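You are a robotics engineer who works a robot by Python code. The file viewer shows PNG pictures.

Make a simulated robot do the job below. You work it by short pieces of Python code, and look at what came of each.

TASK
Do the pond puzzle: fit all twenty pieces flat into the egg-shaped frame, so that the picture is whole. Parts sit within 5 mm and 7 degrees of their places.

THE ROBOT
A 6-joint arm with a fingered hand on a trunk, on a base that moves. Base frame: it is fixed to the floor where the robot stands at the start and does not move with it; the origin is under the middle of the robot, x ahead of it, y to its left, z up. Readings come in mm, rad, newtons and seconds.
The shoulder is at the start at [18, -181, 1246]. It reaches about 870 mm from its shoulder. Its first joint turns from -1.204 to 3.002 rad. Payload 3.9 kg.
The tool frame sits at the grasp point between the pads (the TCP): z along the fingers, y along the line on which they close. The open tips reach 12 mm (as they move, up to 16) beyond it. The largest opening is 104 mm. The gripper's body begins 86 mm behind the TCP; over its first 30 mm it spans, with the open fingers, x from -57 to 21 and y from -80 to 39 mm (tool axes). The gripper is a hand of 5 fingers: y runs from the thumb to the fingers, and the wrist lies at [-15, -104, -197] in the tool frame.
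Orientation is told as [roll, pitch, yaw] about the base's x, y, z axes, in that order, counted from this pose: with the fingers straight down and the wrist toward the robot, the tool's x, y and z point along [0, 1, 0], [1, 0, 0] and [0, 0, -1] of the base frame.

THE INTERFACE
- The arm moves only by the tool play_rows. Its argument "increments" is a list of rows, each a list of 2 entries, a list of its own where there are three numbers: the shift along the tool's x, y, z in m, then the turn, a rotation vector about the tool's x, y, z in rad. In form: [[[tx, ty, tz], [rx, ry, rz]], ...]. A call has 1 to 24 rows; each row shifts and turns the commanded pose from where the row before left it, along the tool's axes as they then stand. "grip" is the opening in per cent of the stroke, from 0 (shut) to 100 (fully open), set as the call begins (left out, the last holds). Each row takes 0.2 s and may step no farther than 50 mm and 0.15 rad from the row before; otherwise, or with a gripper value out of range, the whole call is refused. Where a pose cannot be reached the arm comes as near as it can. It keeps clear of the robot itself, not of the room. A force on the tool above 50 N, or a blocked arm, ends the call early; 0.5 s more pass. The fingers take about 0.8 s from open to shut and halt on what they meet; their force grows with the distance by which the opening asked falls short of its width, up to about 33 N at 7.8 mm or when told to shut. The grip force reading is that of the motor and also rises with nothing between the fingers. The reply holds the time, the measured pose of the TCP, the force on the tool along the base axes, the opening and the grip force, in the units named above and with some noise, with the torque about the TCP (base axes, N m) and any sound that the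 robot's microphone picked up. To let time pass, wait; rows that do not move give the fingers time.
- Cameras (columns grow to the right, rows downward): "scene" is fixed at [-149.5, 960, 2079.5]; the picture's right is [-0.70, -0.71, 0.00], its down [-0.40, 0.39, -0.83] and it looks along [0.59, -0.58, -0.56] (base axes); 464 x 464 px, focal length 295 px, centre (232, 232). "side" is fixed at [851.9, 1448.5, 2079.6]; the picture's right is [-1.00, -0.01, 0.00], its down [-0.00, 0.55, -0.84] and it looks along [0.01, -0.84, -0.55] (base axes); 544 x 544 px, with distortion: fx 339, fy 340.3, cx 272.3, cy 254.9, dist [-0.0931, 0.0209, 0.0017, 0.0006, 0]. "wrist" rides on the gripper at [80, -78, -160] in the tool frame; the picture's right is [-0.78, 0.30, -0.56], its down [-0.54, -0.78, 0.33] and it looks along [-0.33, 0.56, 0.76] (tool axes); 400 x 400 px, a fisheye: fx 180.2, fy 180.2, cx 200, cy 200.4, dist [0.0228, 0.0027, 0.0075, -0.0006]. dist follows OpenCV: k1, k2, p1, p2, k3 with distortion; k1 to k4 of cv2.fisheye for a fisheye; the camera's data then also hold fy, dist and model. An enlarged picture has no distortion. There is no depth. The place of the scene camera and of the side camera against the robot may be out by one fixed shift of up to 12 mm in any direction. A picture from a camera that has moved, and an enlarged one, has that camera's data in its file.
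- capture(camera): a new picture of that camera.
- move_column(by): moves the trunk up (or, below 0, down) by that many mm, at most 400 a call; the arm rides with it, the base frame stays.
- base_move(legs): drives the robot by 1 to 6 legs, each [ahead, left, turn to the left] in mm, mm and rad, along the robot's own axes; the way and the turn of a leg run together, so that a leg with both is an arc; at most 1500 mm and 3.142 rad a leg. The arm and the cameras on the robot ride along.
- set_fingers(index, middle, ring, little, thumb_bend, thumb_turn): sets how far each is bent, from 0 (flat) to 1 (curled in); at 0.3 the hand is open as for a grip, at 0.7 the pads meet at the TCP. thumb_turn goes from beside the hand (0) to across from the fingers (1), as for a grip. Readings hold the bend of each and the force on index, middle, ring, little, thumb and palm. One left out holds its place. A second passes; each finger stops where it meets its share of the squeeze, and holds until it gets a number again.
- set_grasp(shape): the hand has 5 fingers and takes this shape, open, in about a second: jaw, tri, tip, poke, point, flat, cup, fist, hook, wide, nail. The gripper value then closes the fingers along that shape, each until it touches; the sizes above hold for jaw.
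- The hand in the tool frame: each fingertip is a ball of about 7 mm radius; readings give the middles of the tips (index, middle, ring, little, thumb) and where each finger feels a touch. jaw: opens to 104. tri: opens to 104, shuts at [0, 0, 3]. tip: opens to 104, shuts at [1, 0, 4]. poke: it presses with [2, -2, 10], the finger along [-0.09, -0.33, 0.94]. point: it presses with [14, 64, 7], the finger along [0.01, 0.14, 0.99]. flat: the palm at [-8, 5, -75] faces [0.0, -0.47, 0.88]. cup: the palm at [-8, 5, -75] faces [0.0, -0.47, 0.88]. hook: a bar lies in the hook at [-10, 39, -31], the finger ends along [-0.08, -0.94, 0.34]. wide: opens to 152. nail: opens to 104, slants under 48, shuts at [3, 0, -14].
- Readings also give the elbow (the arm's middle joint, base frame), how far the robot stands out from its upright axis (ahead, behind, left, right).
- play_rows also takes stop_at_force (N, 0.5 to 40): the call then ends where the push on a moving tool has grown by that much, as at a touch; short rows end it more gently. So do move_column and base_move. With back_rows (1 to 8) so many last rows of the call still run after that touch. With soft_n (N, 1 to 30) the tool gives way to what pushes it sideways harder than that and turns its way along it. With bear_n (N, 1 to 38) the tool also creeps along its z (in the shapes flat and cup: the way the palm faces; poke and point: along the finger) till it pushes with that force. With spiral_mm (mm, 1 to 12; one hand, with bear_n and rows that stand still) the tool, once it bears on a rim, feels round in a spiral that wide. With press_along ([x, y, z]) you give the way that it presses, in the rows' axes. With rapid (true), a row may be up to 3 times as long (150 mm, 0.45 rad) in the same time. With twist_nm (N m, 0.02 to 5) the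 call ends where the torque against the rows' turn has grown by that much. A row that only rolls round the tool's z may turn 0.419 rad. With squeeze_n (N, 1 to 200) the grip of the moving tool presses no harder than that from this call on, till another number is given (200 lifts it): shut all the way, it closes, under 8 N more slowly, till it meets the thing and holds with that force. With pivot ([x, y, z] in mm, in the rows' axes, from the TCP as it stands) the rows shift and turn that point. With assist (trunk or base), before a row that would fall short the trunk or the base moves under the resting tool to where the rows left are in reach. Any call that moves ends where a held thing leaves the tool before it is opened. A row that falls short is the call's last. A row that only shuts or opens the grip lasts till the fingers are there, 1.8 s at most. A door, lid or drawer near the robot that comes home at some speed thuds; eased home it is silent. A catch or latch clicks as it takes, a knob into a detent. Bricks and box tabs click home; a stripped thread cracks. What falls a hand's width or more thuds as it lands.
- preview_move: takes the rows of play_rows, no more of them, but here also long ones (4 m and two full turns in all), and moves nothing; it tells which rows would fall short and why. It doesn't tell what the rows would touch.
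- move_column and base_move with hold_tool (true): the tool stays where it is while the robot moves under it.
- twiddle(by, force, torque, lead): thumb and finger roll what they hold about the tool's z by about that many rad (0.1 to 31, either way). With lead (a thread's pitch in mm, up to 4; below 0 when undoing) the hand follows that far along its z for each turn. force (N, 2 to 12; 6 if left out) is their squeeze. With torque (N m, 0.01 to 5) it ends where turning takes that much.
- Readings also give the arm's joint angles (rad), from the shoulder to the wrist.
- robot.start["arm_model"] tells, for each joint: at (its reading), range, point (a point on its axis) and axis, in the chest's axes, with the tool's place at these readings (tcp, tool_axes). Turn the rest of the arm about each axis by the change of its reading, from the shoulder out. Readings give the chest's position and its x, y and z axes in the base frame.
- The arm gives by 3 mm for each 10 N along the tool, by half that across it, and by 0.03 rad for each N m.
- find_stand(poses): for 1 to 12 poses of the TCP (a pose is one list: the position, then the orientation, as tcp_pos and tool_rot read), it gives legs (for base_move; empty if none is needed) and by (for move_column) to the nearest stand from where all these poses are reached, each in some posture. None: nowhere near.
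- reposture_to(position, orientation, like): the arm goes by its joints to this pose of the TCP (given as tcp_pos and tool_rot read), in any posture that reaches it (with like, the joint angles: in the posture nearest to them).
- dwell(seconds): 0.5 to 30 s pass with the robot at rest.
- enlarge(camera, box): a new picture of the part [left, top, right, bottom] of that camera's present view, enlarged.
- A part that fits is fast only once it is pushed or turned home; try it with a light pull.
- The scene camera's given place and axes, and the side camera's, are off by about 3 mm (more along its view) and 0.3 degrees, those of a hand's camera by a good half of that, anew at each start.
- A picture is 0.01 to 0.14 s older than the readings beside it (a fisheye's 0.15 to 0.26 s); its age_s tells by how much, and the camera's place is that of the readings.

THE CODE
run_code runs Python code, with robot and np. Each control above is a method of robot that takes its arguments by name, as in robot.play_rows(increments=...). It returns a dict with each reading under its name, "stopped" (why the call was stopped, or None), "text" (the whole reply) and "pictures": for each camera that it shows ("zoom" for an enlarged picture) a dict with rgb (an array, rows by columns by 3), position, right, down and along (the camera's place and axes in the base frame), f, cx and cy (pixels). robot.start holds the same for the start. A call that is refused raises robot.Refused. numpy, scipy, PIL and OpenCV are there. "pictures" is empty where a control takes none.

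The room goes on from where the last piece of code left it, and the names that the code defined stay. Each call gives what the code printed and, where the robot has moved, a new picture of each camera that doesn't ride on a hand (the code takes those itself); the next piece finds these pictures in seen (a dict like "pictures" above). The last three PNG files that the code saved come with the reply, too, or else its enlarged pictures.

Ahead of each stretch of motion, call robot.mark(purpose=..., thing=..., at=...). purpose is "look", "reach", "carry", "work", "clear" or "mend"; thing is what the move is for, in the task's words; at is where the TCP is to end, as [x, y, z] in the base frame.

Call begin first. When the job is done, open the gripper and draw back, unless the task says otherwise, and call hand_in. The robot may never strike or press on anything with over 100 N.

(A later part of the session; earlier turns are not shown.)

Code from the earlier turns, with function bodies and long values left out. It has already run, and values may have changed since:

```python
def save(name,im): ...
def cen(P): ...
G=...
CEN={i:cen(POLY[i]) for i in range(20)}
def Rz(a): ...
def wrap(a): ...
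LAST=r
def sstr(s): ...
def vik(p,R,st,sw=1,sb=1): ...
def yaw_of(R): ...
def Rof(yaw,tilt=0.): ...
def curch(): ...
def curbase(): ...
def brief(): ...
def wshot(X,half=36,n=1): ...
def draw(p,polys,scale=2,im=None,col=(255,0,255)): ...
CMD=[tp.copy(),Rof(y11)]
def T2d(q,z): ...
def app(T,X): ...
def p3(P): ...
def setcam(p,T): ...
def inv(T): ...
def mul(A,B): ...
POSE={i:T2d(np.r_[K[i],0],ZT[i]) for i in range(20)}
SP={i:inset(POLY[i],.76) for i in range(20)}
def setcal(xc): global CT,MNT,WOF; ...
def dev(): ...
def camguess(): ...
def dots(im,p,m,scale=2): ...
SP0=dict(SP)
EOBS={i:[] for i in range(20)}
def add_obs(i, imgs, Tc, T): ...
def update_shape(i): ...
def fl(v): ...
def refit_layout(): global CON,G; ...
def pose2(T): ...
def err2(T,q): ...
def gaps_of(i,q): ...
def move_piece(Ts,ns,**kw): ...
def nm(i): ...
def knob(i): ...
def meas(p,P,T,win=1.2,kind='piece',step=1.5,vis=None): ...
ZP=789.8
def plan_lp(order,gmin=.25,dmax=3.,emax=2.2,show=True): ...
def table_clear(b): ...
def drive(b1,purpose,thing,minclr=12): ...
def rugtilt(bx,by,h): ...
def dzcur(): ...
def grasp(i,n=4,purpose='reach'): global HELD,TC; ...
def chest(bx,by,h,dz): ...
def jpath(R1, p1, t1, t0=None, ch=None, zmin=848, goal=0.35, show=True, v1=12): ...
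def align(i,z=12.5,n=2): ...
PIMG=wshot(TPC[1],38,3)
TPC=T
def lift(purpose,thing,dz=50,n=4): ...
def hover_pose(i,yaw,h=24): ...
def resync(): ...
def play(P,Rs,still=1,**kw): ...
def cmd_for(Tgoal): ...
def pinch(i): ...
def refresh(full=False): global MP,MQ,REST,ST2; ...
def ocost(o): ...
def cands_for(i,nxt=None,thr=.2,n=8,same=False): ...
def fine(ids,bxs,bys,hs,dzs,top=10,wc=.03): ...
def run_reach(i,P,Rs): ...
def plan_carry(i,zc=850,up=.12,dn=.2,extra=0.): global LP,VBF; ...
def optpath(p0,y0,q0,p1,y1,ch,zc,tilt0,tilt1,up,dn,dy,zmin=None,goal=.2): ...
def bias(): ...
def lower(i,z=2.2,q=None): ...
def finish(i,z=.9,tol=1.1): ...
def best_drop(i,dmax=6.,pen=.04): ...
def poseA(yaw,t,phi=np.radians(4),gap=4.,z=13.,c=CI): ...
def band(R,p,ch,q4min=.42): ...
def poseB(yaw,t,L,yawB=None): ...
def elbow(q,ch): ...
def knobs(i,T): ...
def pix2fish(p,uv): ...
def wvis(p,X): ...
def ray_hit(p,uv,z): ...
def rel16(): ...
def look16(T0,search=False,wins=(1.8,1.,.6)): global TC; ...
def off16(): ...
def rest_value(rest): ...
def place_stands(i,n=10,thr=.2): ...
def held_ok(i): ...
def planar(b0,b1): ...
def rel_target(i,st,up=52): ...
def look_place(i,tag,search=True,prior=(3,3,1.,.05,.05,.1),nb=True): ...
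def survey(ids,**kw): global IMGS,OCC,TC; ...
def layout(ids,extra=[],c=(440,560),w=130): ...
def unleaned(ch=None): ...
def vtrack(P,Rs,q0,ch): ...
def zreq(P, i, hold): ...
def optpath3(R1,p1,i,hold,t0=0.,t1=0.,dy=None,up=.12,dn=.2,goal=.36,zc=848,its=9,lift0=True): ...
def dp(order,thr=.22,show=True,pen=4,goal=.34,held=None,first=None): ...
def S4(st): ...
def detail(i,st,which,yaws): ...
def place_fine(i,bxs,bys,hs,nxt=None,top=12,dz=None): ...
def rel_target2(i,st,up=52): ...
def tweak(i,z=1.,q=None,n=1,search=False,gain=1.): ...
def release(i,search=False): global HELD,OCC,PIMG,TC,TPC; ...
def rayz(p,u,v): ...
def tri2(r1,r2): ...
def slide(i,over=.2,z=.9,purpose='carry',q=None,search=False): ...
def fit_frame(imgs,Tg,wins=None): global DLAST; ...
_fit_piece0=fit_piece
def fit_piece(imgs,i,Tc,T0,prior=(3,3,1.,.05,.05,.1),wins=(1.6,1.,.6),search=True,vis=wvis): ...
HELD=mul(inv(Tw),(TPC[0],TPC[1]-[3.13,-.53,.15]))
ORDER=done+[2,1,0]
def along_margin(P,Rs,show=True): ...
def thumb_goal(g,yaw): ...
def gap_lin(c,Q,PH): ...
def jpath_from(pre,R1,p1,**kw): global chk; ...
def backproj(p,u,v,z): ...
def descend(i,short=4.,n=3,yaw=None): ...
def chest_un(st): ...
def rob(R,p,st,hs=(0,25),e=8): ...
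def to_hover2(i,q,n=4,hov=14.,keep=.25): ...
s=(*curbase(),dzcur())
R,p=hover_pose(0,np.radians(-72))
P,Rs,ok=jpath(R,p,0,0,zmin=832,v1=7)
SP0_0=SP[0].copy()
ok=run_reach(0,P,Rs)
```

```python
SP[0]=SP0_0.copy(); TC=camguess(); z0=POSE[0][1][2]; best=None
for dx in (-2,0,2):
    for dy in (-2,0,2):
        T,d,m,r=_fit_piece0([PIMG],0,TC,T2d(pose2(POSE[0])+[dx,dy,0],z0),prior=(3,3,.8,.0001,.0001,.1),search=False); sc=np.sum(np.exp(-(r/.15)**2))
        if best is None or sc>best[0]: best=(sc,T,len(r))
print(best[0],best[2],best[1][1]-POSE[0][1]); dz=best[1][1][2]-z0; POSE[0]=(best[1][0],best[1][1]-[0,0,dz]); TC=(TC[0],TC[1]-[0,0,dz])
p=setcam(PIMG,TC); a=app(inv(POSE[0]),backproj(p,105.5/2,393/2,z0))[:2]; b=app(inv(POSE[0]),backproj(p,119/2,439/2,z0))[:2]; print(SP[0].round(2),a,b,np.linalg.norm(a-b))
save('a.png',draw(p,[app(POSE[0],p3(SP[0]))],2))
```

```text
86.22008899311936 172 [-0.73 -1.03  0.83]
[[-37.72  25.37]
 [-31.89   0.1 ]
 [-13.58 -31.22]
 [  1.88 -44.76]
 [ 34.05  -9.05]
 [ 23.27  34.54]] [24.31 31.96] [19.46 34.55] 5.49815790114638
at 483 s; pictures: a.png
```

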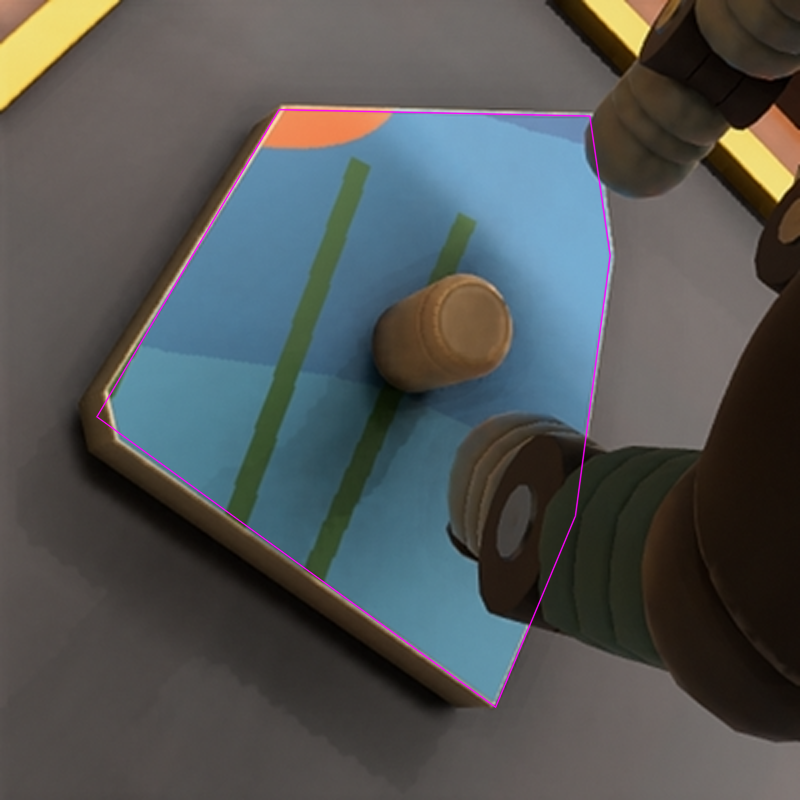

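```python
a=app(inv(POSE[0]),backproj(p,107/2,394/2,z0))[:2]; b=app(inv(POSE[0]),backproj(p,120/2,438/2,z0))[:2]
SP[0]=np.r_[SP[0][:5],[a],[b]]; SP0[0]=SP[0].copy(); EOBS[0]=[]; CUT={}
CON[:]=[c for c in CON if tuple(int(x) for x in c)!=(9,4,0,5)]+[(9,4,0,6),(14,1,0,6)]
for _ in range(3): EOBS[0]=[]; POSE[0]=add_obs(0,[PIMG],TC,POSE[0]); update_shape(0); SP0[0]=SP[0].copy()
print(SP[0].round(2),CEN[0],cen(SP[0])); CEN[0]=cen(SP[0])
m=meas(setcam(PIMG,TC),SP[0],POSE[0],.6,step=1.,vis=wvis); p=setcam(PIMG,TC); save('a.png',dots(draw(p,[app(POSE[0],p3(SP[0]))],2),p,m))
LP=plan_lp(ORDER); print(gaps_of(0,LP[0]['drop']),((LP[0]['drop']-G[0])*[1,1,57.3]).round(2), app(inv(mul(TC,inv(CT))),knob(0)))
```

```text
[[-36.99  25.25]
 [-31.54   0.26]
 [-13.55 -31.32]
 [  1.67 -44.83]
 [ 33.63  -9.65]
 [ 24.42  31.82]
 [ 19.62  34.62]] [-0.1  0.3] [0.04 0.36]
clearances {0: 1.12} slack 0.0
{1: 1.11, 2: 1.82, 9: 1.13, 14: 1.13, -1: 1.13} [-0.87 -1.18  1.01] [ 1.78  0.7  40.71]
at 483 s; pictures: a.png
```

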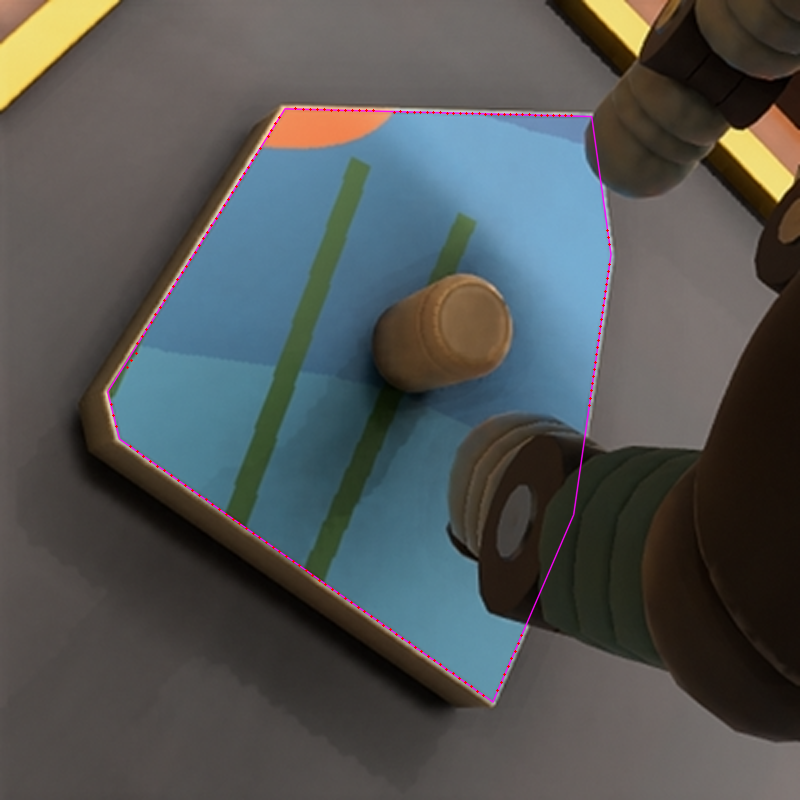

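```python
def look_knob(i):
    global TC
    Tg=camguess(); p=wshot(POSE[i][1],38,2); best=None
    for dx,dy in ((0,0),(1.5,0),(-1.5,0),(0,1.5),(0,-1.5)):
        T0=(POSE[i][0],POSE[i][1]+[dx,dy,0]); T,d,m,r=_fit_piece0([p],i,Tg,T0,prior=(3,3,1.,.002,.002,.01),search=False); sc=np.sum(np.exp(-(r/.15)**2))
        if best is None or sc>best[0]: best=(sc,T,len(r))
    TC=mul(POSE[i],mul(inv(best[1]),Tg)); print('   fit score',round(best[0]),best[2],'shift',best[1][1]-POSE[i][1])
    return app(inv(mul(TC,inv(CT))),knob(i)),p,None
r=descend(0,short=2.5,n=4)
```

```text
every row is in reach
   fit score 119 126 shift [-0.53 -0.57  0.23]
knob [-2.22 -1.65 10.89] dev [-0.89  0.2  -0.76  4.38 -6.98  2.63] [ 0.3   0.77  0.    0.77  0.14 -1.42  1.85]
at 485 s; pictures: scene, side, 3000_zoom.png, 3001_zoom.png
```

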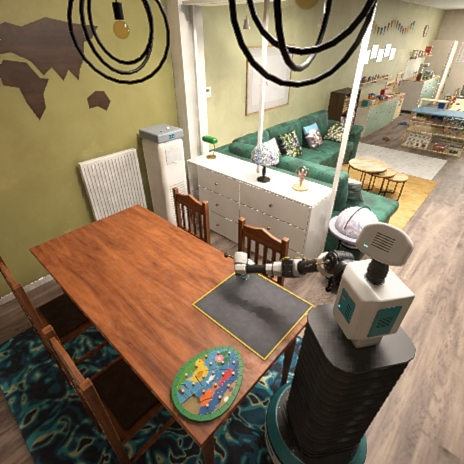

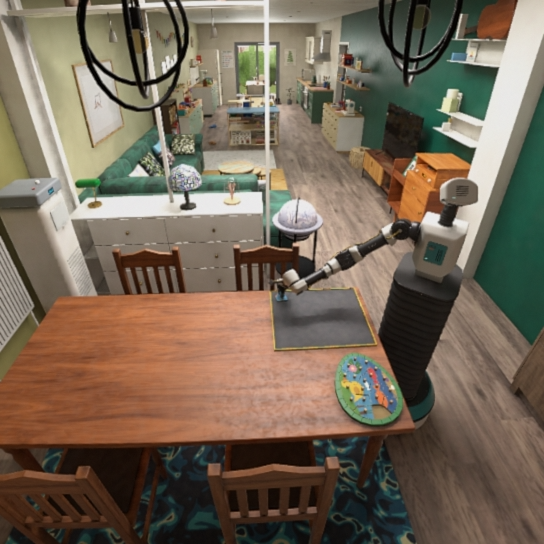

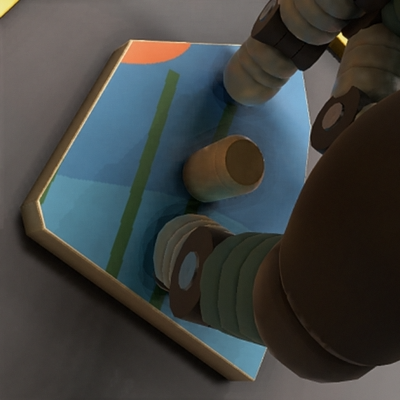

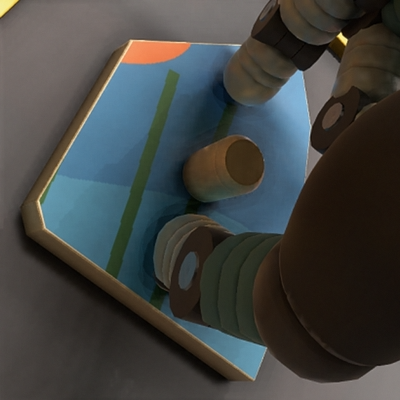

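```python
ok=grasp(0,n=2); print(ok); pinch(0); print(LAST['finger forces'])
```

```text
fit score 136 145 shift [-1.43  0.11  1.88]
   before closing: knob off the pinch (across, along, down) [-0.55 -1.01 -0.65] tips [-0.4 22.3  4.5] [  1.1 -22.3   2.9]
t 487.6 tcp [814.7, -84.1, 801.4] rot [0.006, 0.002, -1.254] F [0.6, 0.4, 0.3] open 8.9 gf 6.5 ff [6.0, 0.0, 0.0, 0.0, 6.0, 0.0] base [89.0, 67.9, 1.014] q [0.288, 0.777, 0.0, 0.798, 0.15, -1.44, 1.862]
tips [0.4, 11.9, 3.4] [-0.2, -10.9, 3.2] touch [[1.4, 7.2, 4.3], None, None, None, [0.3, -6.6, 3.7]]
   in hand: moved [ 1.13 -2.49  0.32] [ 0.31 -0.01  4.23] 151 0.016 knob at pinch height [-0.06  0.75  2.52]
True
   knob in pinch [-0.06  0.75  2.52] tips mid [0.1 0.5 3.3] open 8.9 dev [-1.03  0.48 -0.16]
[6.0, 0.0, 0.0, 0.0, 6.0, 0.0]
at 488 s; pictures: scene, side, b.png
```

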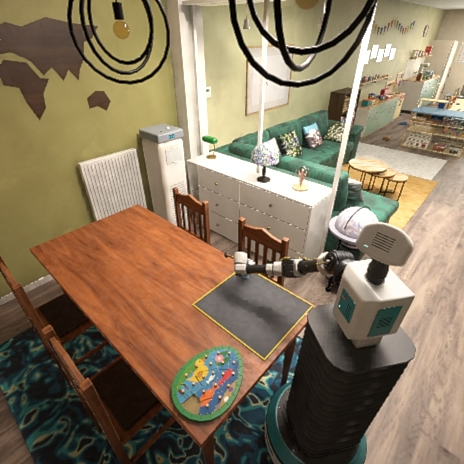

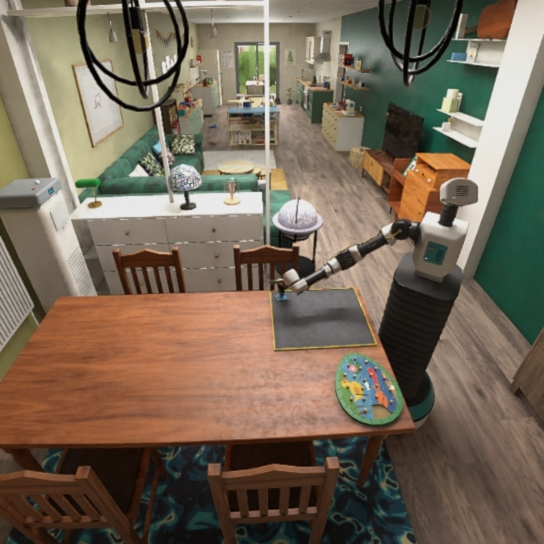

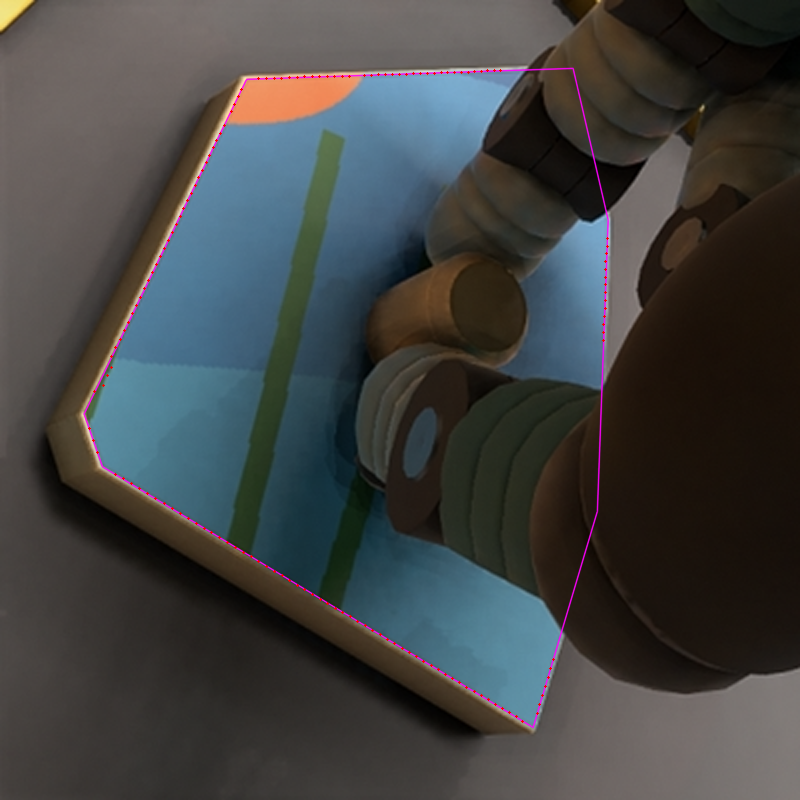

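```python
LP=plan_lp(ORDER); QD=LP[0]['drop'].copy()
R0_,p0=mul(T2d(QD,ZP),inv(HELD)); p0=p0-bias(); print(np.degrees(yaw_of(R0_)))
res0=[]
for bx in np.arange(-130,-19,15):
    for by in np.arange(240,401,20):
        for h in (86,89,92,95,98,101):
            st=(bx,by,np.radians(h),dzcur()); tc=table_clear(st[:3])
            if tc[0]<32 or tc[1]<50 or rugtilt(*st[:3])[1]>-35: continue
            if vik(p0,R0_,chest(*st))[1].min()<.35: continue
            res0.append((min(rob(Rz(a)@R0_,p0,st,hs=(0,50)) for a in (0,.07)),st))
for M,st in sorted(res0,key=lambda x:-x[0])[:12]: print(sstr(st),round(M,2),round(rugtilt(*st[:3])[1]),*[x.round(2) for x in vik(p0,R0_,chest(*st))])
```

```text
clearances {0: 1.12} slack 0.0
-178.24602460163638
( -40  260 101   27) 0.39 -42 [ 0.01  1.04  0.    1.22  1.71 -1.51 -1.8 ] [0.49 0.71 1.71 2.46 9.  ]
( -70  320  95   27) 0.36 -53 [-0.02  1.04  0.    1.27  1.71 -1.55 -1.85] [0.46 0.71 1.72 2.46 9.  ]
( -55  260 101   27) 0.36 -57 [ 0.05  1.03  0.    1.14  1.69 -1.55 -1.85] [0.45 0.69 1.7  2.45 9.  ]
( -85  280 101   27) 0.35 -85 [ 0.02  1.07  0.    1.06  1.74 -1.56 -1.94] [0.44 0.62 1.77 2.56 9.  ]
( -70  300  98   27) 0.35 -61 [-0.03  1.07  0.    1.21  1.75 -1.53 -1.87] [0.48 0.68 1.76 2.53 9.  ]
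( -55  280  98   27) 0.35 -48 [ 0.05  1.01  0.    1.21  1.66 -1.57 -1.83] [0.44 0.73 1.66 2.38 9.  ]
( -85  380  89   27) 0.35 -51 [-0.06  1.04  0.    1.35  1.7  -1.57 -1.88] [0.44 0.71 1.72 2.46 9.  ]
( -55  320  95   27) 0.34 -38 [-0.06  1.05  0.    1.34  1.72 -1.51 -1.8 ] [0.5  0.71 1.73 2.48 9.  ]
( -85  300  98   27) 0.34 -76 [ 0.02  1.05  0.    1.13  1.71 -1.57 -1.92] [0.43 0.67 1.74 2.5  9.  ]
( -70  340  92   27) 0.34 -45 [-0.01  1.01  0.    1.31  1.67 -1.58 -1.84] [0.43 0.74 1.67 2.38 9.  ]
(-100  360  92   27) 0.33 -74 [-0.03  1.06  0.    1.23  1.72 -1.58 -1.93] [0.43 0.69 1.75 2.51 9.  ]
( -55  300  95   27) 0.33 -39 [ 0.06  0.98  0.    1.26  1.63 -1.59 -1.81] [0.42 0.77 1.61 2.31 9.  ]
at 488 s; pictures: none, as the robot has not moved
```

```python
ST=(-63,298,np.radians(96))
R,p=rel_target(0,ST,up=54); print(p,np.degrees(yaw_of(R)),vik(p,R,curch()),vik(p,R,unleaned()[0]))
P,Rs,ok=jpath_from([[0,0,10],[-2,1,22]],R,p,zmin=835,v1=14); print(ok); along_margin(P,Rs);
```

```text
[681.66  53.   855.82] 143.85189582462914 (array([ 0.18,  1.02,  0.  ,  1.14,  1.64, -1.71, -1.84]), array([0.3 , 0.69, 1.7 , 2.6 , 9.  ])) (array([-0.07,  1.19,  0.  ,  1.38,  1.85, -1.51, -1.75]), array([0.49, 0.57, 1.97, 2.87, 9.  ]))
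path margin [0.31 0.36 1.34 2.07 9.  ] bend [[14.0, 44.5, -1.1, 0.1], [63.4, 31.7, -11.2, -0.2]] rows 26 turn 216 q [ 0.17  1.03  0.    1.15  1.65 -1.7  -1.83] every
every row is in reach
True
[816. -85. 812.] -72 [0.55 0.69 1.31] [0.42 0.74] [ 0.3   0.79  0.    0.79  0.16 -1.46  1.84]
[814. -84. 824.] -72 [0.5  0.73 1.34] [0.38 0.7 ] [ 0.26  0.81  0.    0.88  0.19 -1.51  1.86]
[813. -69. 825.] -64 [0.53 0.78 1.34] [0.43 0.7 ] [ 0.18  0.82  0.    0.99  0.21 -1.48  1.8 ]
[812. -54. 826.] -56 [0.57 0.8  1.34] [0.49 0.68] [ 0.12  0.83  0.    1.09  0.22 -1.44  1.73]
[812. -40. 827.] -47 [0.62 0.8  1.36] [0.55 0.65] [ 0.07  0.84  0.    1.16  0.23 -1.38  1.66]
[812. -26. 828.] -39 [0.69 0.78 1.37] [0.63 0.61] [ 0.02  0.85  0.    1.22  0.24 -1.32  1.58]
[813. -13. 830.] -31 [0.76 0.75 1.4 ] [0.71 0.57] [-0.01  0.87  0.    1.27  0.26 -1.25  1.49]
[814.  -1. 831.] -22 [0.84 0.71 1.43] [0.8  0.53] [-0.05  0.89  0.    1.3   0.28 -1.17  1.39]
[815.  10. 833.] -14 [0.93 0.66 1.46] [0.88 0.48] [-0.08  0.9   0.    1.32  0.32 -1.08  1.28]
[815.  21. 834.] -6 [1.01 0.61 1.5 ] [0.85 0.42] [-0.1   0.93  0.    1.34  0.37 -1.    1.17]
[816.  30. 835.] 3 [1.03 0.56 1.54] [0.82 0.37] [-0.12  0.95  0.    1.35  0.44 -0.91  1.03]
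[815.  38. 835.] 11 [1.02 0.52 1.58] [0.79 0.32] [-0.13  0.97  0.    1.35  0.53 -0.83  0.88]
[815.  44. 835.] 19 [1.01 0.48 1.62] [0.77 0.28] [-0.14  0.99  0.    1.34  0.64 -0.76  0.69]
[813.  50. 835.] 28 [1.01 0.45 1.66] [0.75 0.25] [-0.14  1.01  0.    1.33  0.79 -0.7   0.48]
[810.  54. 835.] 36 [1.02 0.42 1.7 ] [0.74 0.22] [-0.14  1.04  0.    1.32  0.96 -0.67  0.24]
[806.  58. 835.] 44 [1.03 0.41 1.74] [0.74 0.19] [-0.12  1.06  0.    1.29  1.15 -0.67 -0.03]
[801.  60. 835.] 53 [1.06 0.41 1.76] [0.76 0.18] [-0.09  1.07  0.    1.26  1.33 -0.71 -0.3 ]
[795.  62. 835.] 61 [1.1  0.44 1.78] [0.8 0.2] [-0.05  1.08  0.    1.21  1.48 -0.77 -0.55]
[787.  63. 835.] 69 [1.12 0.47 1.78] [0.85 0.25] [-0.    1.08  0.    1.15  1.59 -0.86 -0.78]
[779.  63. 837.] 78 [1.04 0.51 1.78] [0.89 0.3 ] [ 0.05  1.07  0.    1.11  1.65 -0.97 -0.97]
[770.  63. 839.] 86 [0.93 0.54 1.77] [0.94 0.36] [ 0.09  1.06  0.    1.06  1.69 -1.08 -1.13]
[759.  62. 841.] 94 [0.81 0.57 1.76] [0.94 0.42] [ 0.14  1.05  0.    1.03  1.7  -1.19 -1.27]
[748.  61. 843.] 103 [0.71 0.59 1.74] [0.93 0.47] [ 0.17  1.04  0.    1.    1.7  -1.3  -1.4 ]
[736.  60. 845.] 111 [0.61 0.61 1.73] [0.82 0.51] [ 0.2   1.03  0.    1.    1.68 -1.4  -1.51]
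[723.  59. 848.] 119 [0.52 0.63 1.72] [0.72 0.54] [ 0.21  1.03  0.    1.01  1.67 -1.49 -1.6 ]
[710.  57. 850.] 128 [0.43 0.65 1.71] [0.64 0.56] [ 0.21  1.02  0.    1.04  1.66 -1.57 -1.69]
[696.  55. 853.] 136 [0.36 0.67 1.71] [0.56 0.57] [ 0.2   1.02  0.    1.08  1.65 -1.65 -1.77]
[682.  53. 856.] 144 [0.3  0.69 1.7 ] [0.49 0.57] [ 0.18  1.02  0.    1.14  1.64 -1.71 -1.84]
at 488 s; pictures: scene, side
```

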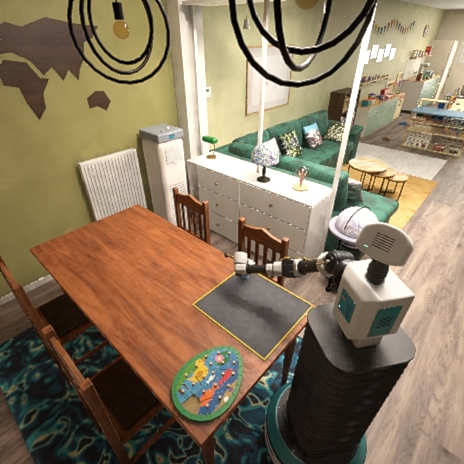

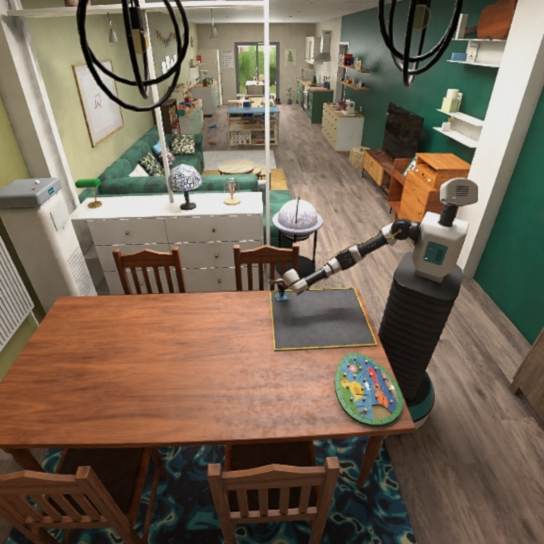

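```python
robot.mark(purpose='carry',thing=nm(0),at=fl(np.r_[G[0][:2],802])); r=play(P,Rs,still=0); brief(); print(held_ok(0),LAST['fingertips'][0],LAST['fingertips'][4],LAST['touch'])
if held_ok(0) and not r['stopped']:
    ok=drive(ST[:3],'carry',nm(0)); print(ok,resync()); brief(); DLAST=np.zeros(6)
    look_place(0,'high',search='rot',nb='all'); pinch(0)
```

```text
t 494.6 tcp [680.2, 53.8, 856.1] rot [0.0, -0.002, 2.506] F [0.1, 0.0, 0.2] open 7.5 gf 6.2 ff [5.8, 0.0, 0.0, 0.0, 5.9, 0.0] base [89.0, 67.9, 1.014] q [0.136, 1.042, 0.0, 1.19, 1.676, -1.674, -1.81]
True [0.4, 11.9, 3.4] [-0.2, -10.9, 3.2] [[1.0, 7.8, 4.3], None, None, None, [0.2, -4.8, 3.1]]
drive [193.69 203.39   0.66] clear table/legs [35. 59.] tcp y range 54.0 650.0 z 856.0
landed [-62.   301.7    1.66] off [ 1.    3.7  -0.77] clear [202. 235.] dev [ 2.39  5.85 -5.02 -0.37  0.46  4.51]
True [ 1.42 -2.98 -0.07]
t 497.2 tcp [421.9, 653.4, 850.8] rot [0.005, -0.005, -3.12] F [-0.7, 0.0, -0.9] open 7.4 gf 5.4 ff [5.8, 0.0, 0.1, 0.0, 5.6, 0.0] base [-62.0, 301.7, 1.662] q [-0.038, 1.162, 0.0, 1.375, 1.82, -1.532, -1.738]
[high] cam fit [ 0.99 -0.99  1.05] [0, 358, 161] 0.06 | vis-cmd [ 6.54  4.08 -4.83] [-6.   3.1 -0.9] F [-0.7, 0.0, -0.9] ff 5.8 5.6
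   neighbours moved  11:unseen 7:unseen 12:unseen 15:unseen 4:unseen 13:unseen 19:unseen 17:unseen 8:[ 0.8  -0.36  0.3 ](120,0.06) 10:[ 0.49 -0.08  0.05](165,0.07) 16:[ 0.12 -0.99  0.35](169,0.05) 18:[0.79 0.16 0.2 ](165,0.07) 6:[ 1.11 -0.27  0.05](178,0.05) 5:[ 0.59 -0.01  0.56](184,0.08) 3:[ 0.22 -0.09  0.1 ](215,0.06) 14:[0.43 0.21 0.02](176,0.02) 9:[0.57 0.17 0.67](207,0.05) 2:[0.71 0.   0.15](187,0.04) 1:[ 0.42  0.05 -0.27](153,0.07)
   slip [-0.15 -0.18 -0.41] [ 0.24  0.63 -0.96] 150 6 0.012 | z 49.03 tilt [ 0.74 -0.01] vs drop [ 9.69  1.07 -1.5 ] vs fin [ 9.69  1.07 -1.5 ] gaps {1: 9, 2: 2.56, 9: -7.86, 14: -4.83, -1: 0.79}
   knob in pinch [0.15 0.8  2.94] tips mid [0.1 0.5 3.3] open 7.4 dev [ 3.81  2.88 -5.09]
at 497 s; pictures: scene, side, a.png
```

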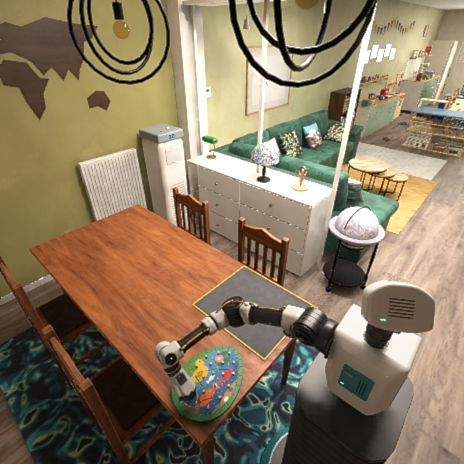

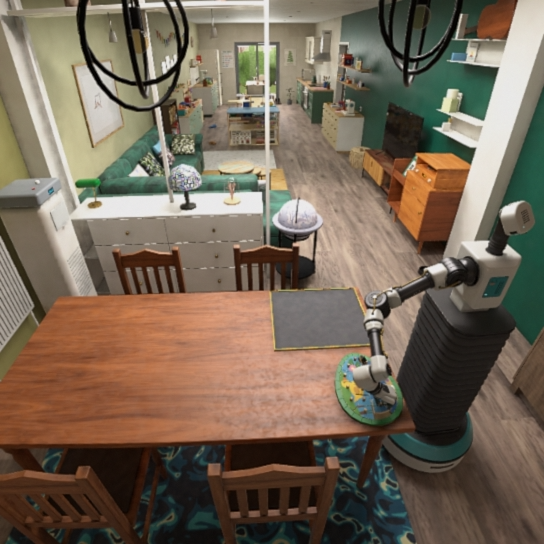

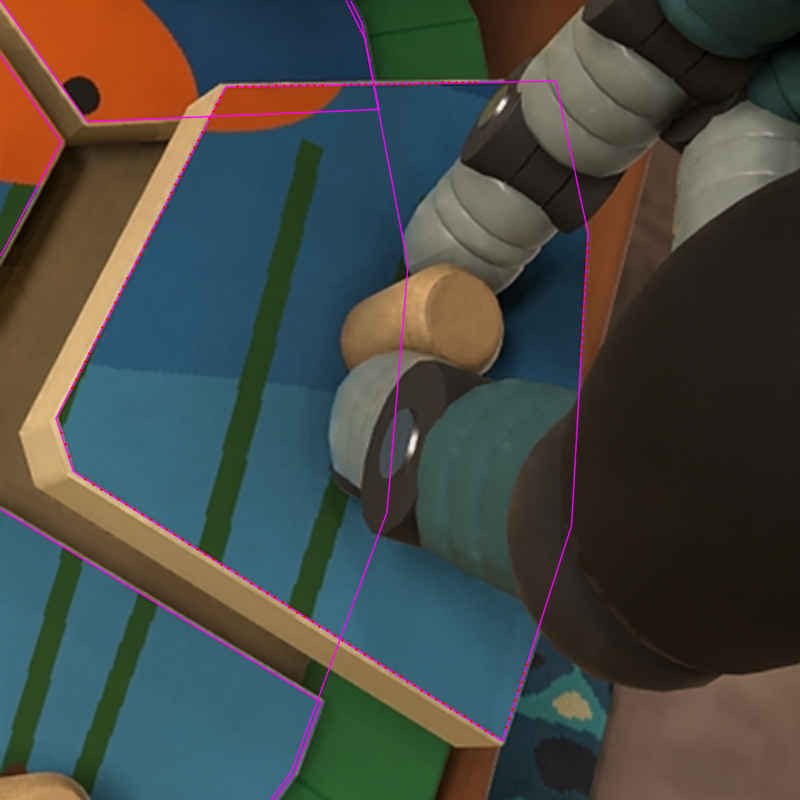

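```python
LP=plan_lp(ORDER); QD=LP[0]['drop'].copy(); print(gaps_of(0,QD),((QD-G[0])*[1,1,57.3]).round(2))
to_hover2(0,QD,n=4,hov=15.,keep=.1)
```

```text
clearances {0: 1.16} slack 0.0
{1: 1.14, 2: 2.16, 9: 1.56, 14: 1.16, -1: 1.16} [-0.4  -0.88  1.  ]
to hover [ -6.43   1.55 -38.6 ]
t 499.2 tcp [410.5, 652.5, 819.5] rot [0.001, 0.01, -3.096] F [0.2, 0.0, -0.3] open 7.8 gf 5.8 ff [6.1, 0.1, 0.0, 0.0, 6.0, 0.0] base [-62.0, 301.5, 1.662] q [-0.002, 1.054, 0.0, 1.349, 1.693, -1.553, -1.766]
[hover] cam fit [ 2.01  1.48 -1.79] [0, 310, 140] 0.058 | vis-cmd [ 2.55  4.12 -0.44] [-1.3  3.4 -3.4] F [0.2, 0.0, -0.3] ff 6.1 6.0
   neighbours moved  11:unseen 7:unseen 12:unseen 15:unseen 4:unseen 13:unseen 19:unseen 17:unseen 8:[-0.07  0.12 -0.05](121,0.03) 10:[-0.07  0.04  0.03](169,0.06) 16:[-0.    0.04 -0.02](179,0.03) 18:[-0.1   0.08  0.05](167,0.05) 6:[-0.05  0.14  0.02](180,0.06) 5:[-0.04  0.09 -0.02](185,0.06) 3:unseen 14:[-0.01  0.05 -0.01](178,0.05) 9:[-0.03  0.12 -0.05](197,0.05) 2:[-0.1   0.17 -0.02](185,0.05) 1:[-0.03  0.17  0.05](142,0.10)
   slip [-0.02  0.4  -0.01] [ 0.04 -0.78  2.15] 148 6 0.007 | z 14.79 tilt [-0.75 -0.33] vs drop [-0.59  3.05  2.02] vs fin [-0.59  3.05  2.02] gaps {1: 1.37, 2: 4.51, 9: 1.38, 14: 3.65, -1: -2.99}
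   knob in pinch [-0.25  0.92  2.95] tips mid [0.1 0.5 3.3] open 7.8 dev [-1.17  0.43  2.21]
[-0.58  3.08  2.01] [-1.17  0.43  2.21  2.34 -0.25 -2.53]
at 499 s; pictures: scene, side, a.png
```

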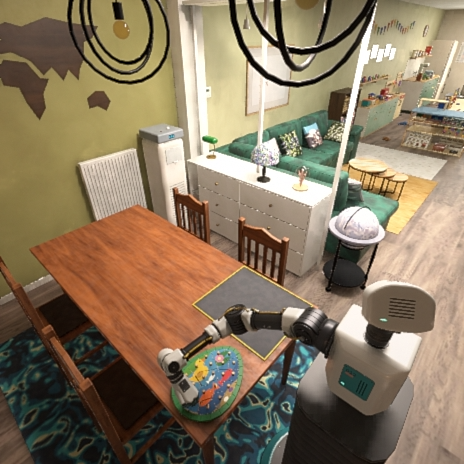

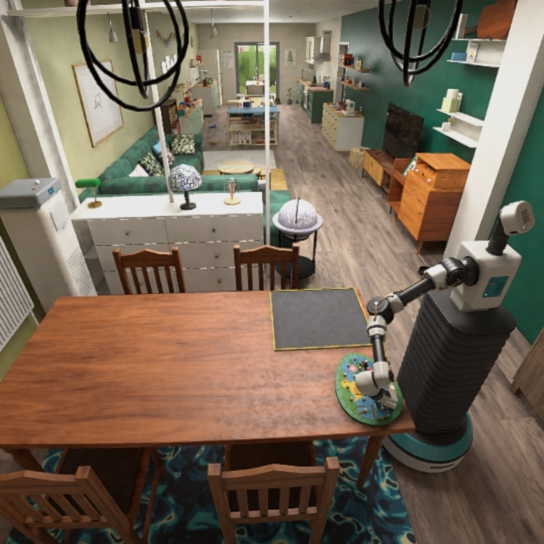

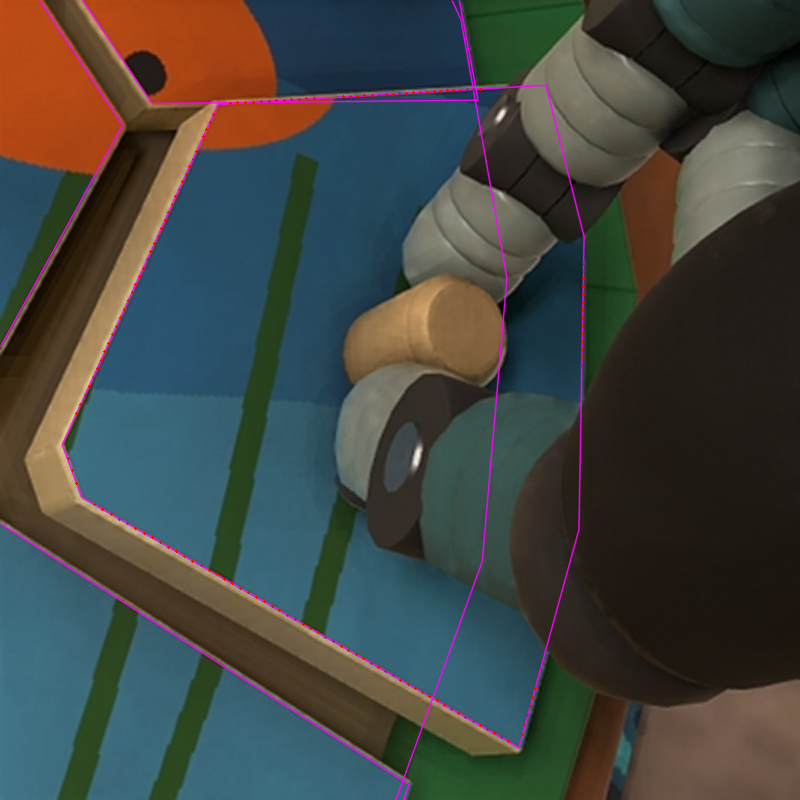

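```python
LP=plan_lp(ORDER); QD=LP[0]['drop'].copy(); LP[0]['drop']=QD+[0,.3,0]
r=align(0,z=12.8,n=3); print(err2(TPC,QD),dev())
```

```text
clearances {0: 1.13} slack 0.0
[aligned] cam fit [ 0.62 -0.09 -0.04] [0, 311, 139] 0.057 | vis-cmd [2.34 2.37 0.69] [-3.3 -1.2  0.6] F [-0.3, -0.3, -0.2] ff 5.9 6.0
   slip [0.03 0.1  0.05] [ 0.04 -0.07  0.59] 147 6 0.007 | z 13.97 tilt [-0.34  0.08] vs drop [-0.13 -1.69  0.82] vs fin [-0.13 -1.39  0.82] gaps {1: -0.31, 2: 0.4, 9: 1.21, 14: 0.21, -1: 2.12}
   knob in pinch [-0.34  0.91  2.9 ] open 7.8 [0.4, 11.9, 3.4] [-0.2, -10.9, 3.2] [[0.8, 7.5, 4.2], None, None, None, [-1.4, -4.9, 3.1]]
[-0.13 -1.39  0.82] [-0.    0.25  1.51  3.42 -1.59  0.69]
at 500 s; pictures: scene, side, a.png
```

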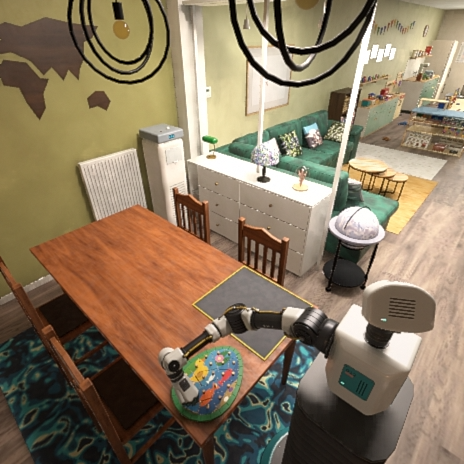

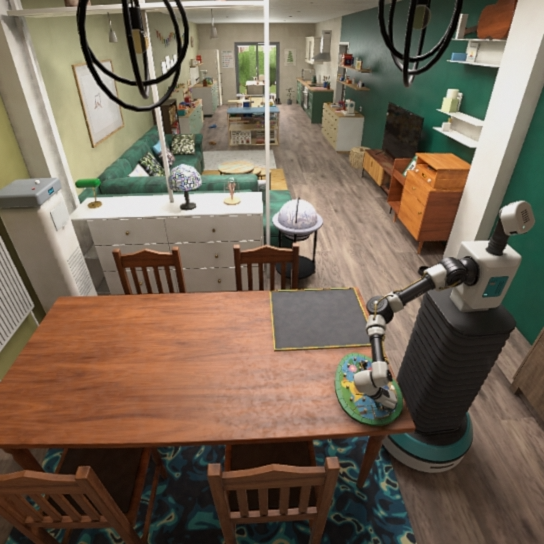

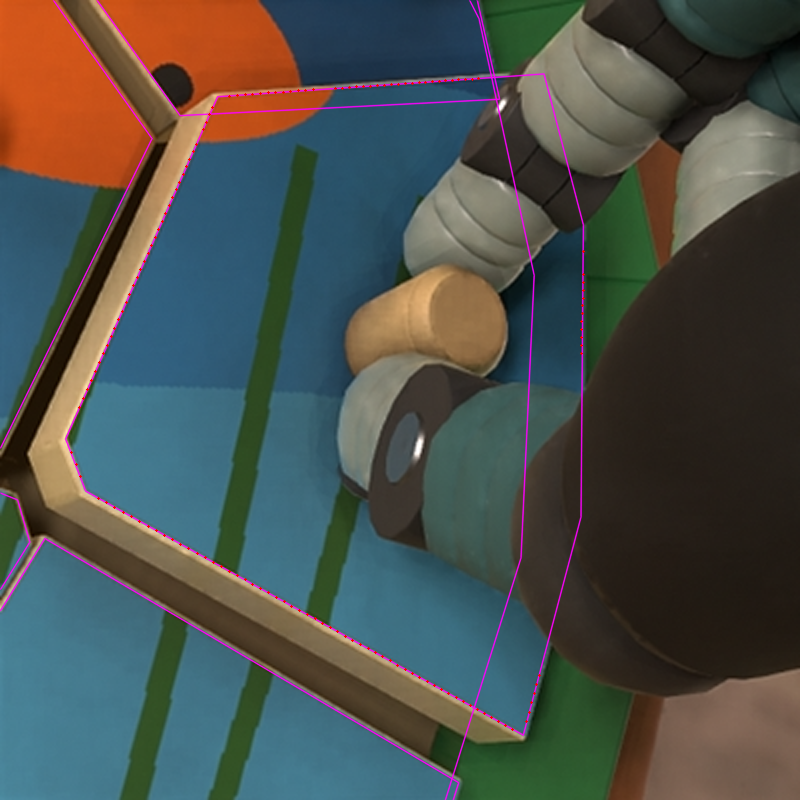

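```python
def nudge(i,q,z,gain=.7,n=1,tag='nudge',still=1,force=2.):
    q0=pose2(TPC); q0[2]=q[2]+wrap(q0[2]-q[2]); qq=q0+(q-q0)*np.array([gain,gain,1.]) ; c0=CMD[0].copy()
    robot.mark(purpose='carry',thing=nm(i),at=fl(cmd_for(T2d(q,ZP+1))[1])); r=move_piece([T2d(qq,ZP+z)],[n],stop_at_force=force,still=still); print('cmd',CMD[0]-c0)
    look_place(i,tag,search=False,nb=False); pinch(i); print('vs QD',err2(TPC,QD)); return r
LP[0]['drop']=QD.copy()
r=nudge(0,QD+[0,.15,0],11.8,gain=.65,n=1)
```

```text
cmd [ 0.15  0.96 -2.18]
[nudge] cam fit [ 2.03 -0.21  0.58] [0, 267, 129] 0.05 | vis-cmd [1.42 2.64 0.18] [-11.8   2.6   1.4] F [0.6, 0.2, 0.2] ff 6.0 6.0
   slip [ 0.05 -0.25  0.07] [-0.04 -0.35 -1.33] 148 6 0.009 | z 11.36 tilt [-0.12  0.52] vs drop [-0.96 -0.46 -1.28] vs fin [-0.96 -0.46 -1.28] gaps {1: 0.23, 2: 1.21, 9: 2.81, 14: 1.56, -1: 0.7}
   knob in pinch [-0.09  0.91  2.83] tips mid [0.1 0.5 3.3] open 8.1 dev [-2.35  0.69  0.4 ]
vs QD [-0.96 -0.46 -1.28]
at 501 s; pictures: scene, side, a.png
```

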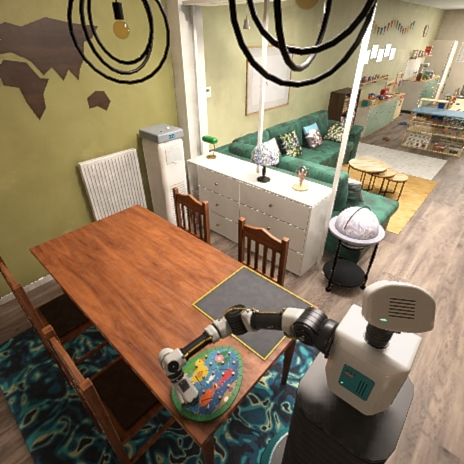

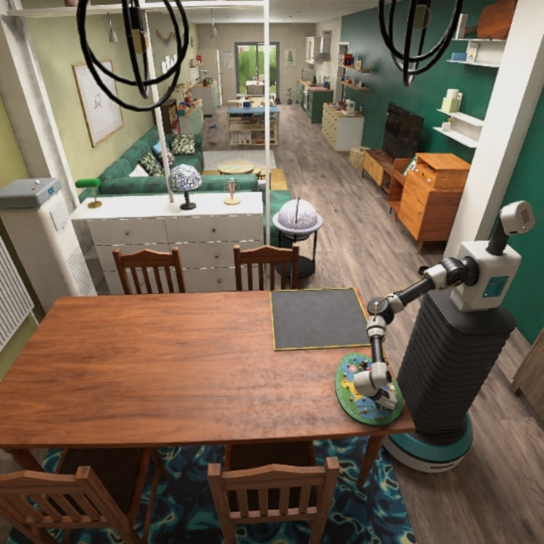

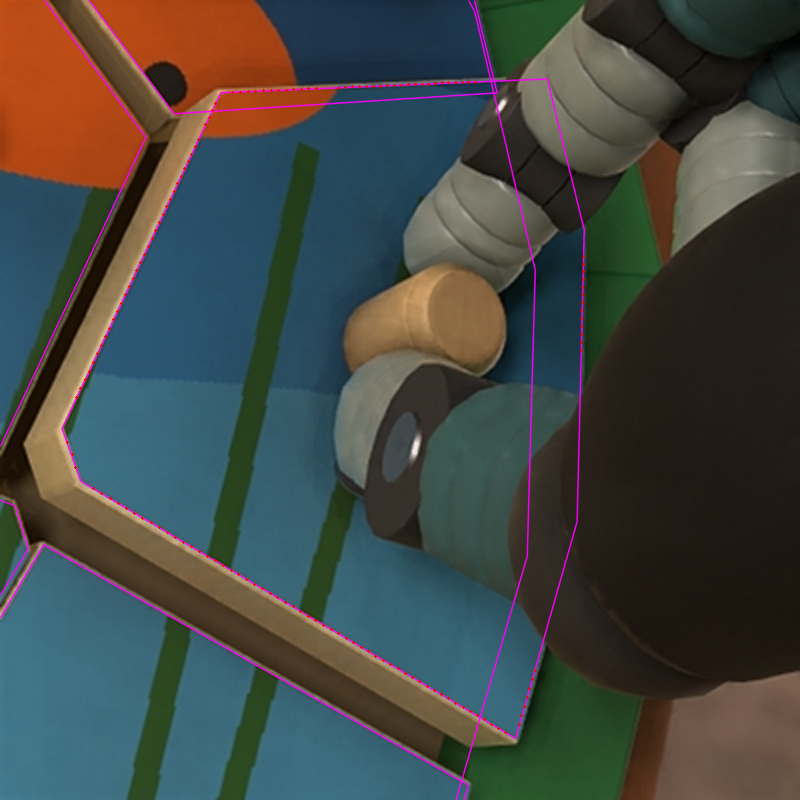

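```python
q0=pose2(TPC); q0[2]=QD[2]+wrap(q0[2]-QD[2]); qq=q0+(QD-q0)*[.85,.7,.5]
robot.mark(purpose='carry',thing=nm(0),at=fl(cmd_for(T2d(QD,ZP+1))[1]))
r=move_piece([T2d(qq,ZP+11.1),T2d(qq,ZP+4.5)],[1,3],stop_at_force=2.); look_place(0,'down',search=False); pinch(0); print(err2(TPC,QD))
```

```text
[down] cam fit [0.87 0.4  0.21] [0, 259, 125] 0.067 | vis-cmd [ 3.19  1.94 -0.19] [-9.5  2.2 -0.4] F [0.4, -0.4, -0.3] ff 6.0 6.0
   neighbours moved  9:[ 0.11 -0.   -0.05](187,0.09) 2:[ 0.16 -0.03 -0.08](186,0.06) 1:[ 0.1  -0.04  0.02](166,0.07)
   slip [ 0.09 -0.06  0.15] [-0.07 -0.11 -0.08] 148 6 0.008 | z 4.28 tilt [-0.12 -0.07] vs drop [ 1.69 -0.89 -0.81] vs fin [ 1.69 -0.89 -0.81] gaps {1: 2.22, 2: 1.02, 9: 0.18, 14: -0.65, -1: 2.55}
   knob in pinch [-0.04  0.84  2.68] tips mid [0.1 0.5 3.3] open 8.1 dev [ 0.61 -0.64  0.46]
[ 1.72 -0.87 -0.83]
at 502 s; pictures: scene, side, a.png
```

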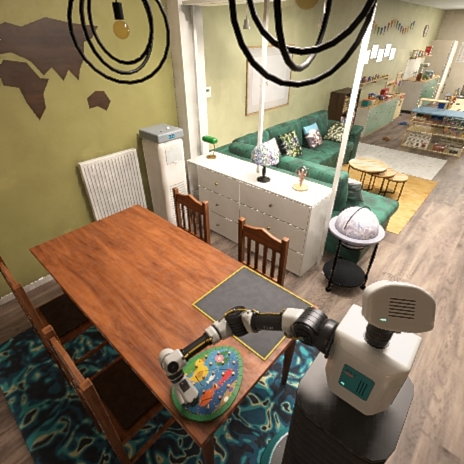

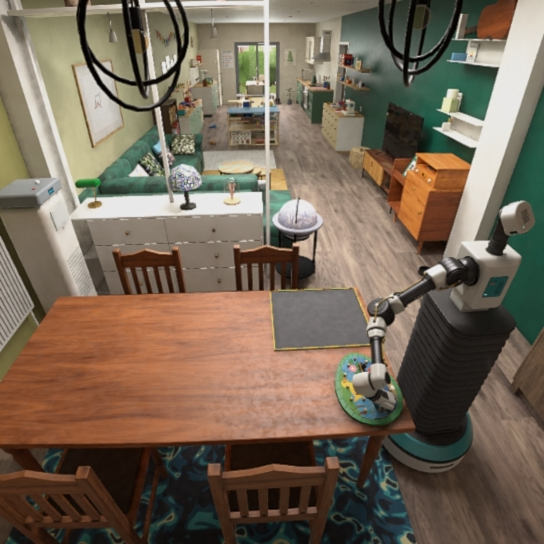

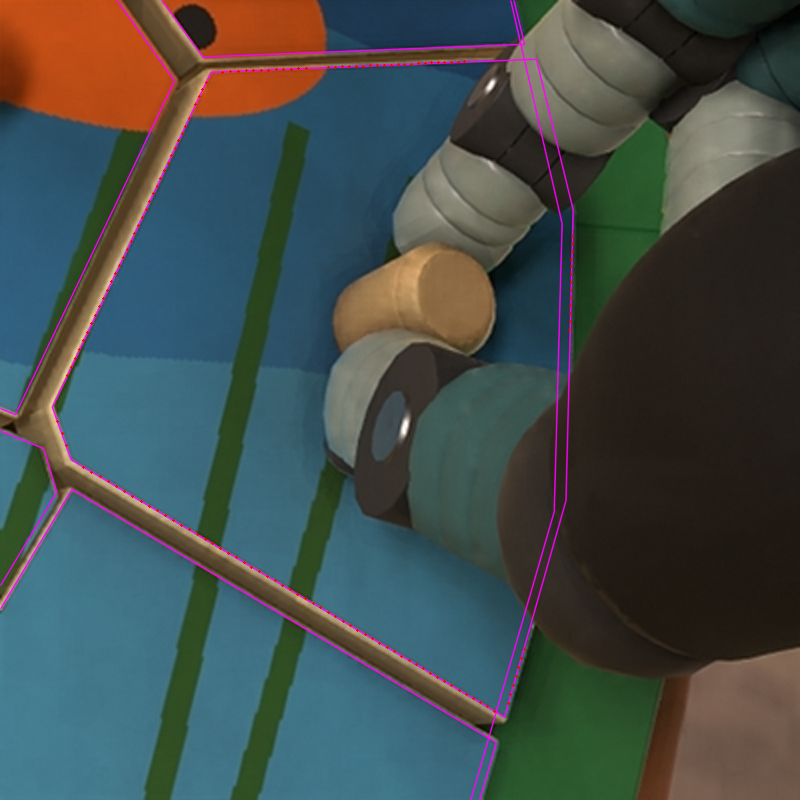

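```python
r=nudge(0,QD+[0,.3,-.008],0.5,gain=.5,n=2,tag='floor',force=2.5); print(err2(TPC,G[0]))
```

```text
STOPPED: stopped in row 3: the force on the tool changed by as much as was asked; the commanded pose now lies on the row's line, as far along as the tool got
cmd [-1.28  0.14 -3.39]
[floor] cam fit [1.54 0.14 0.63] [0, 249, 117] 0.063 | vis-cmd [ 2.94  1.95 -0.35] [-7.   5.1  0.1] F [1.0, -0.2, 0.4] ff 6.1 6.2
   slip [ 0.05 -0.14 -0.  ] [-0.61  0.24 -0.16] 151 6 0.01 | z 0.73 tilt [0.23 0.46] vs drop [ 0.19 -0.87 -0.65] vs fin [ 0.19 -0.87 -0.65] gaps {1: 1.05, 2: 1.13, 9: 1.62, 14: 0.42, -1: 1.82}
   knob in pinch [0.   0.75 2.68] tips mid [0.1 0.5 3.3] open 8.4 dev [-0.31 -0.38 -0.15]
vs QD [ 0.21 -0.85 -0.67]
[-0.18 -1.7   0.31]
at 504 s; pictures: scene, side, a.png
```

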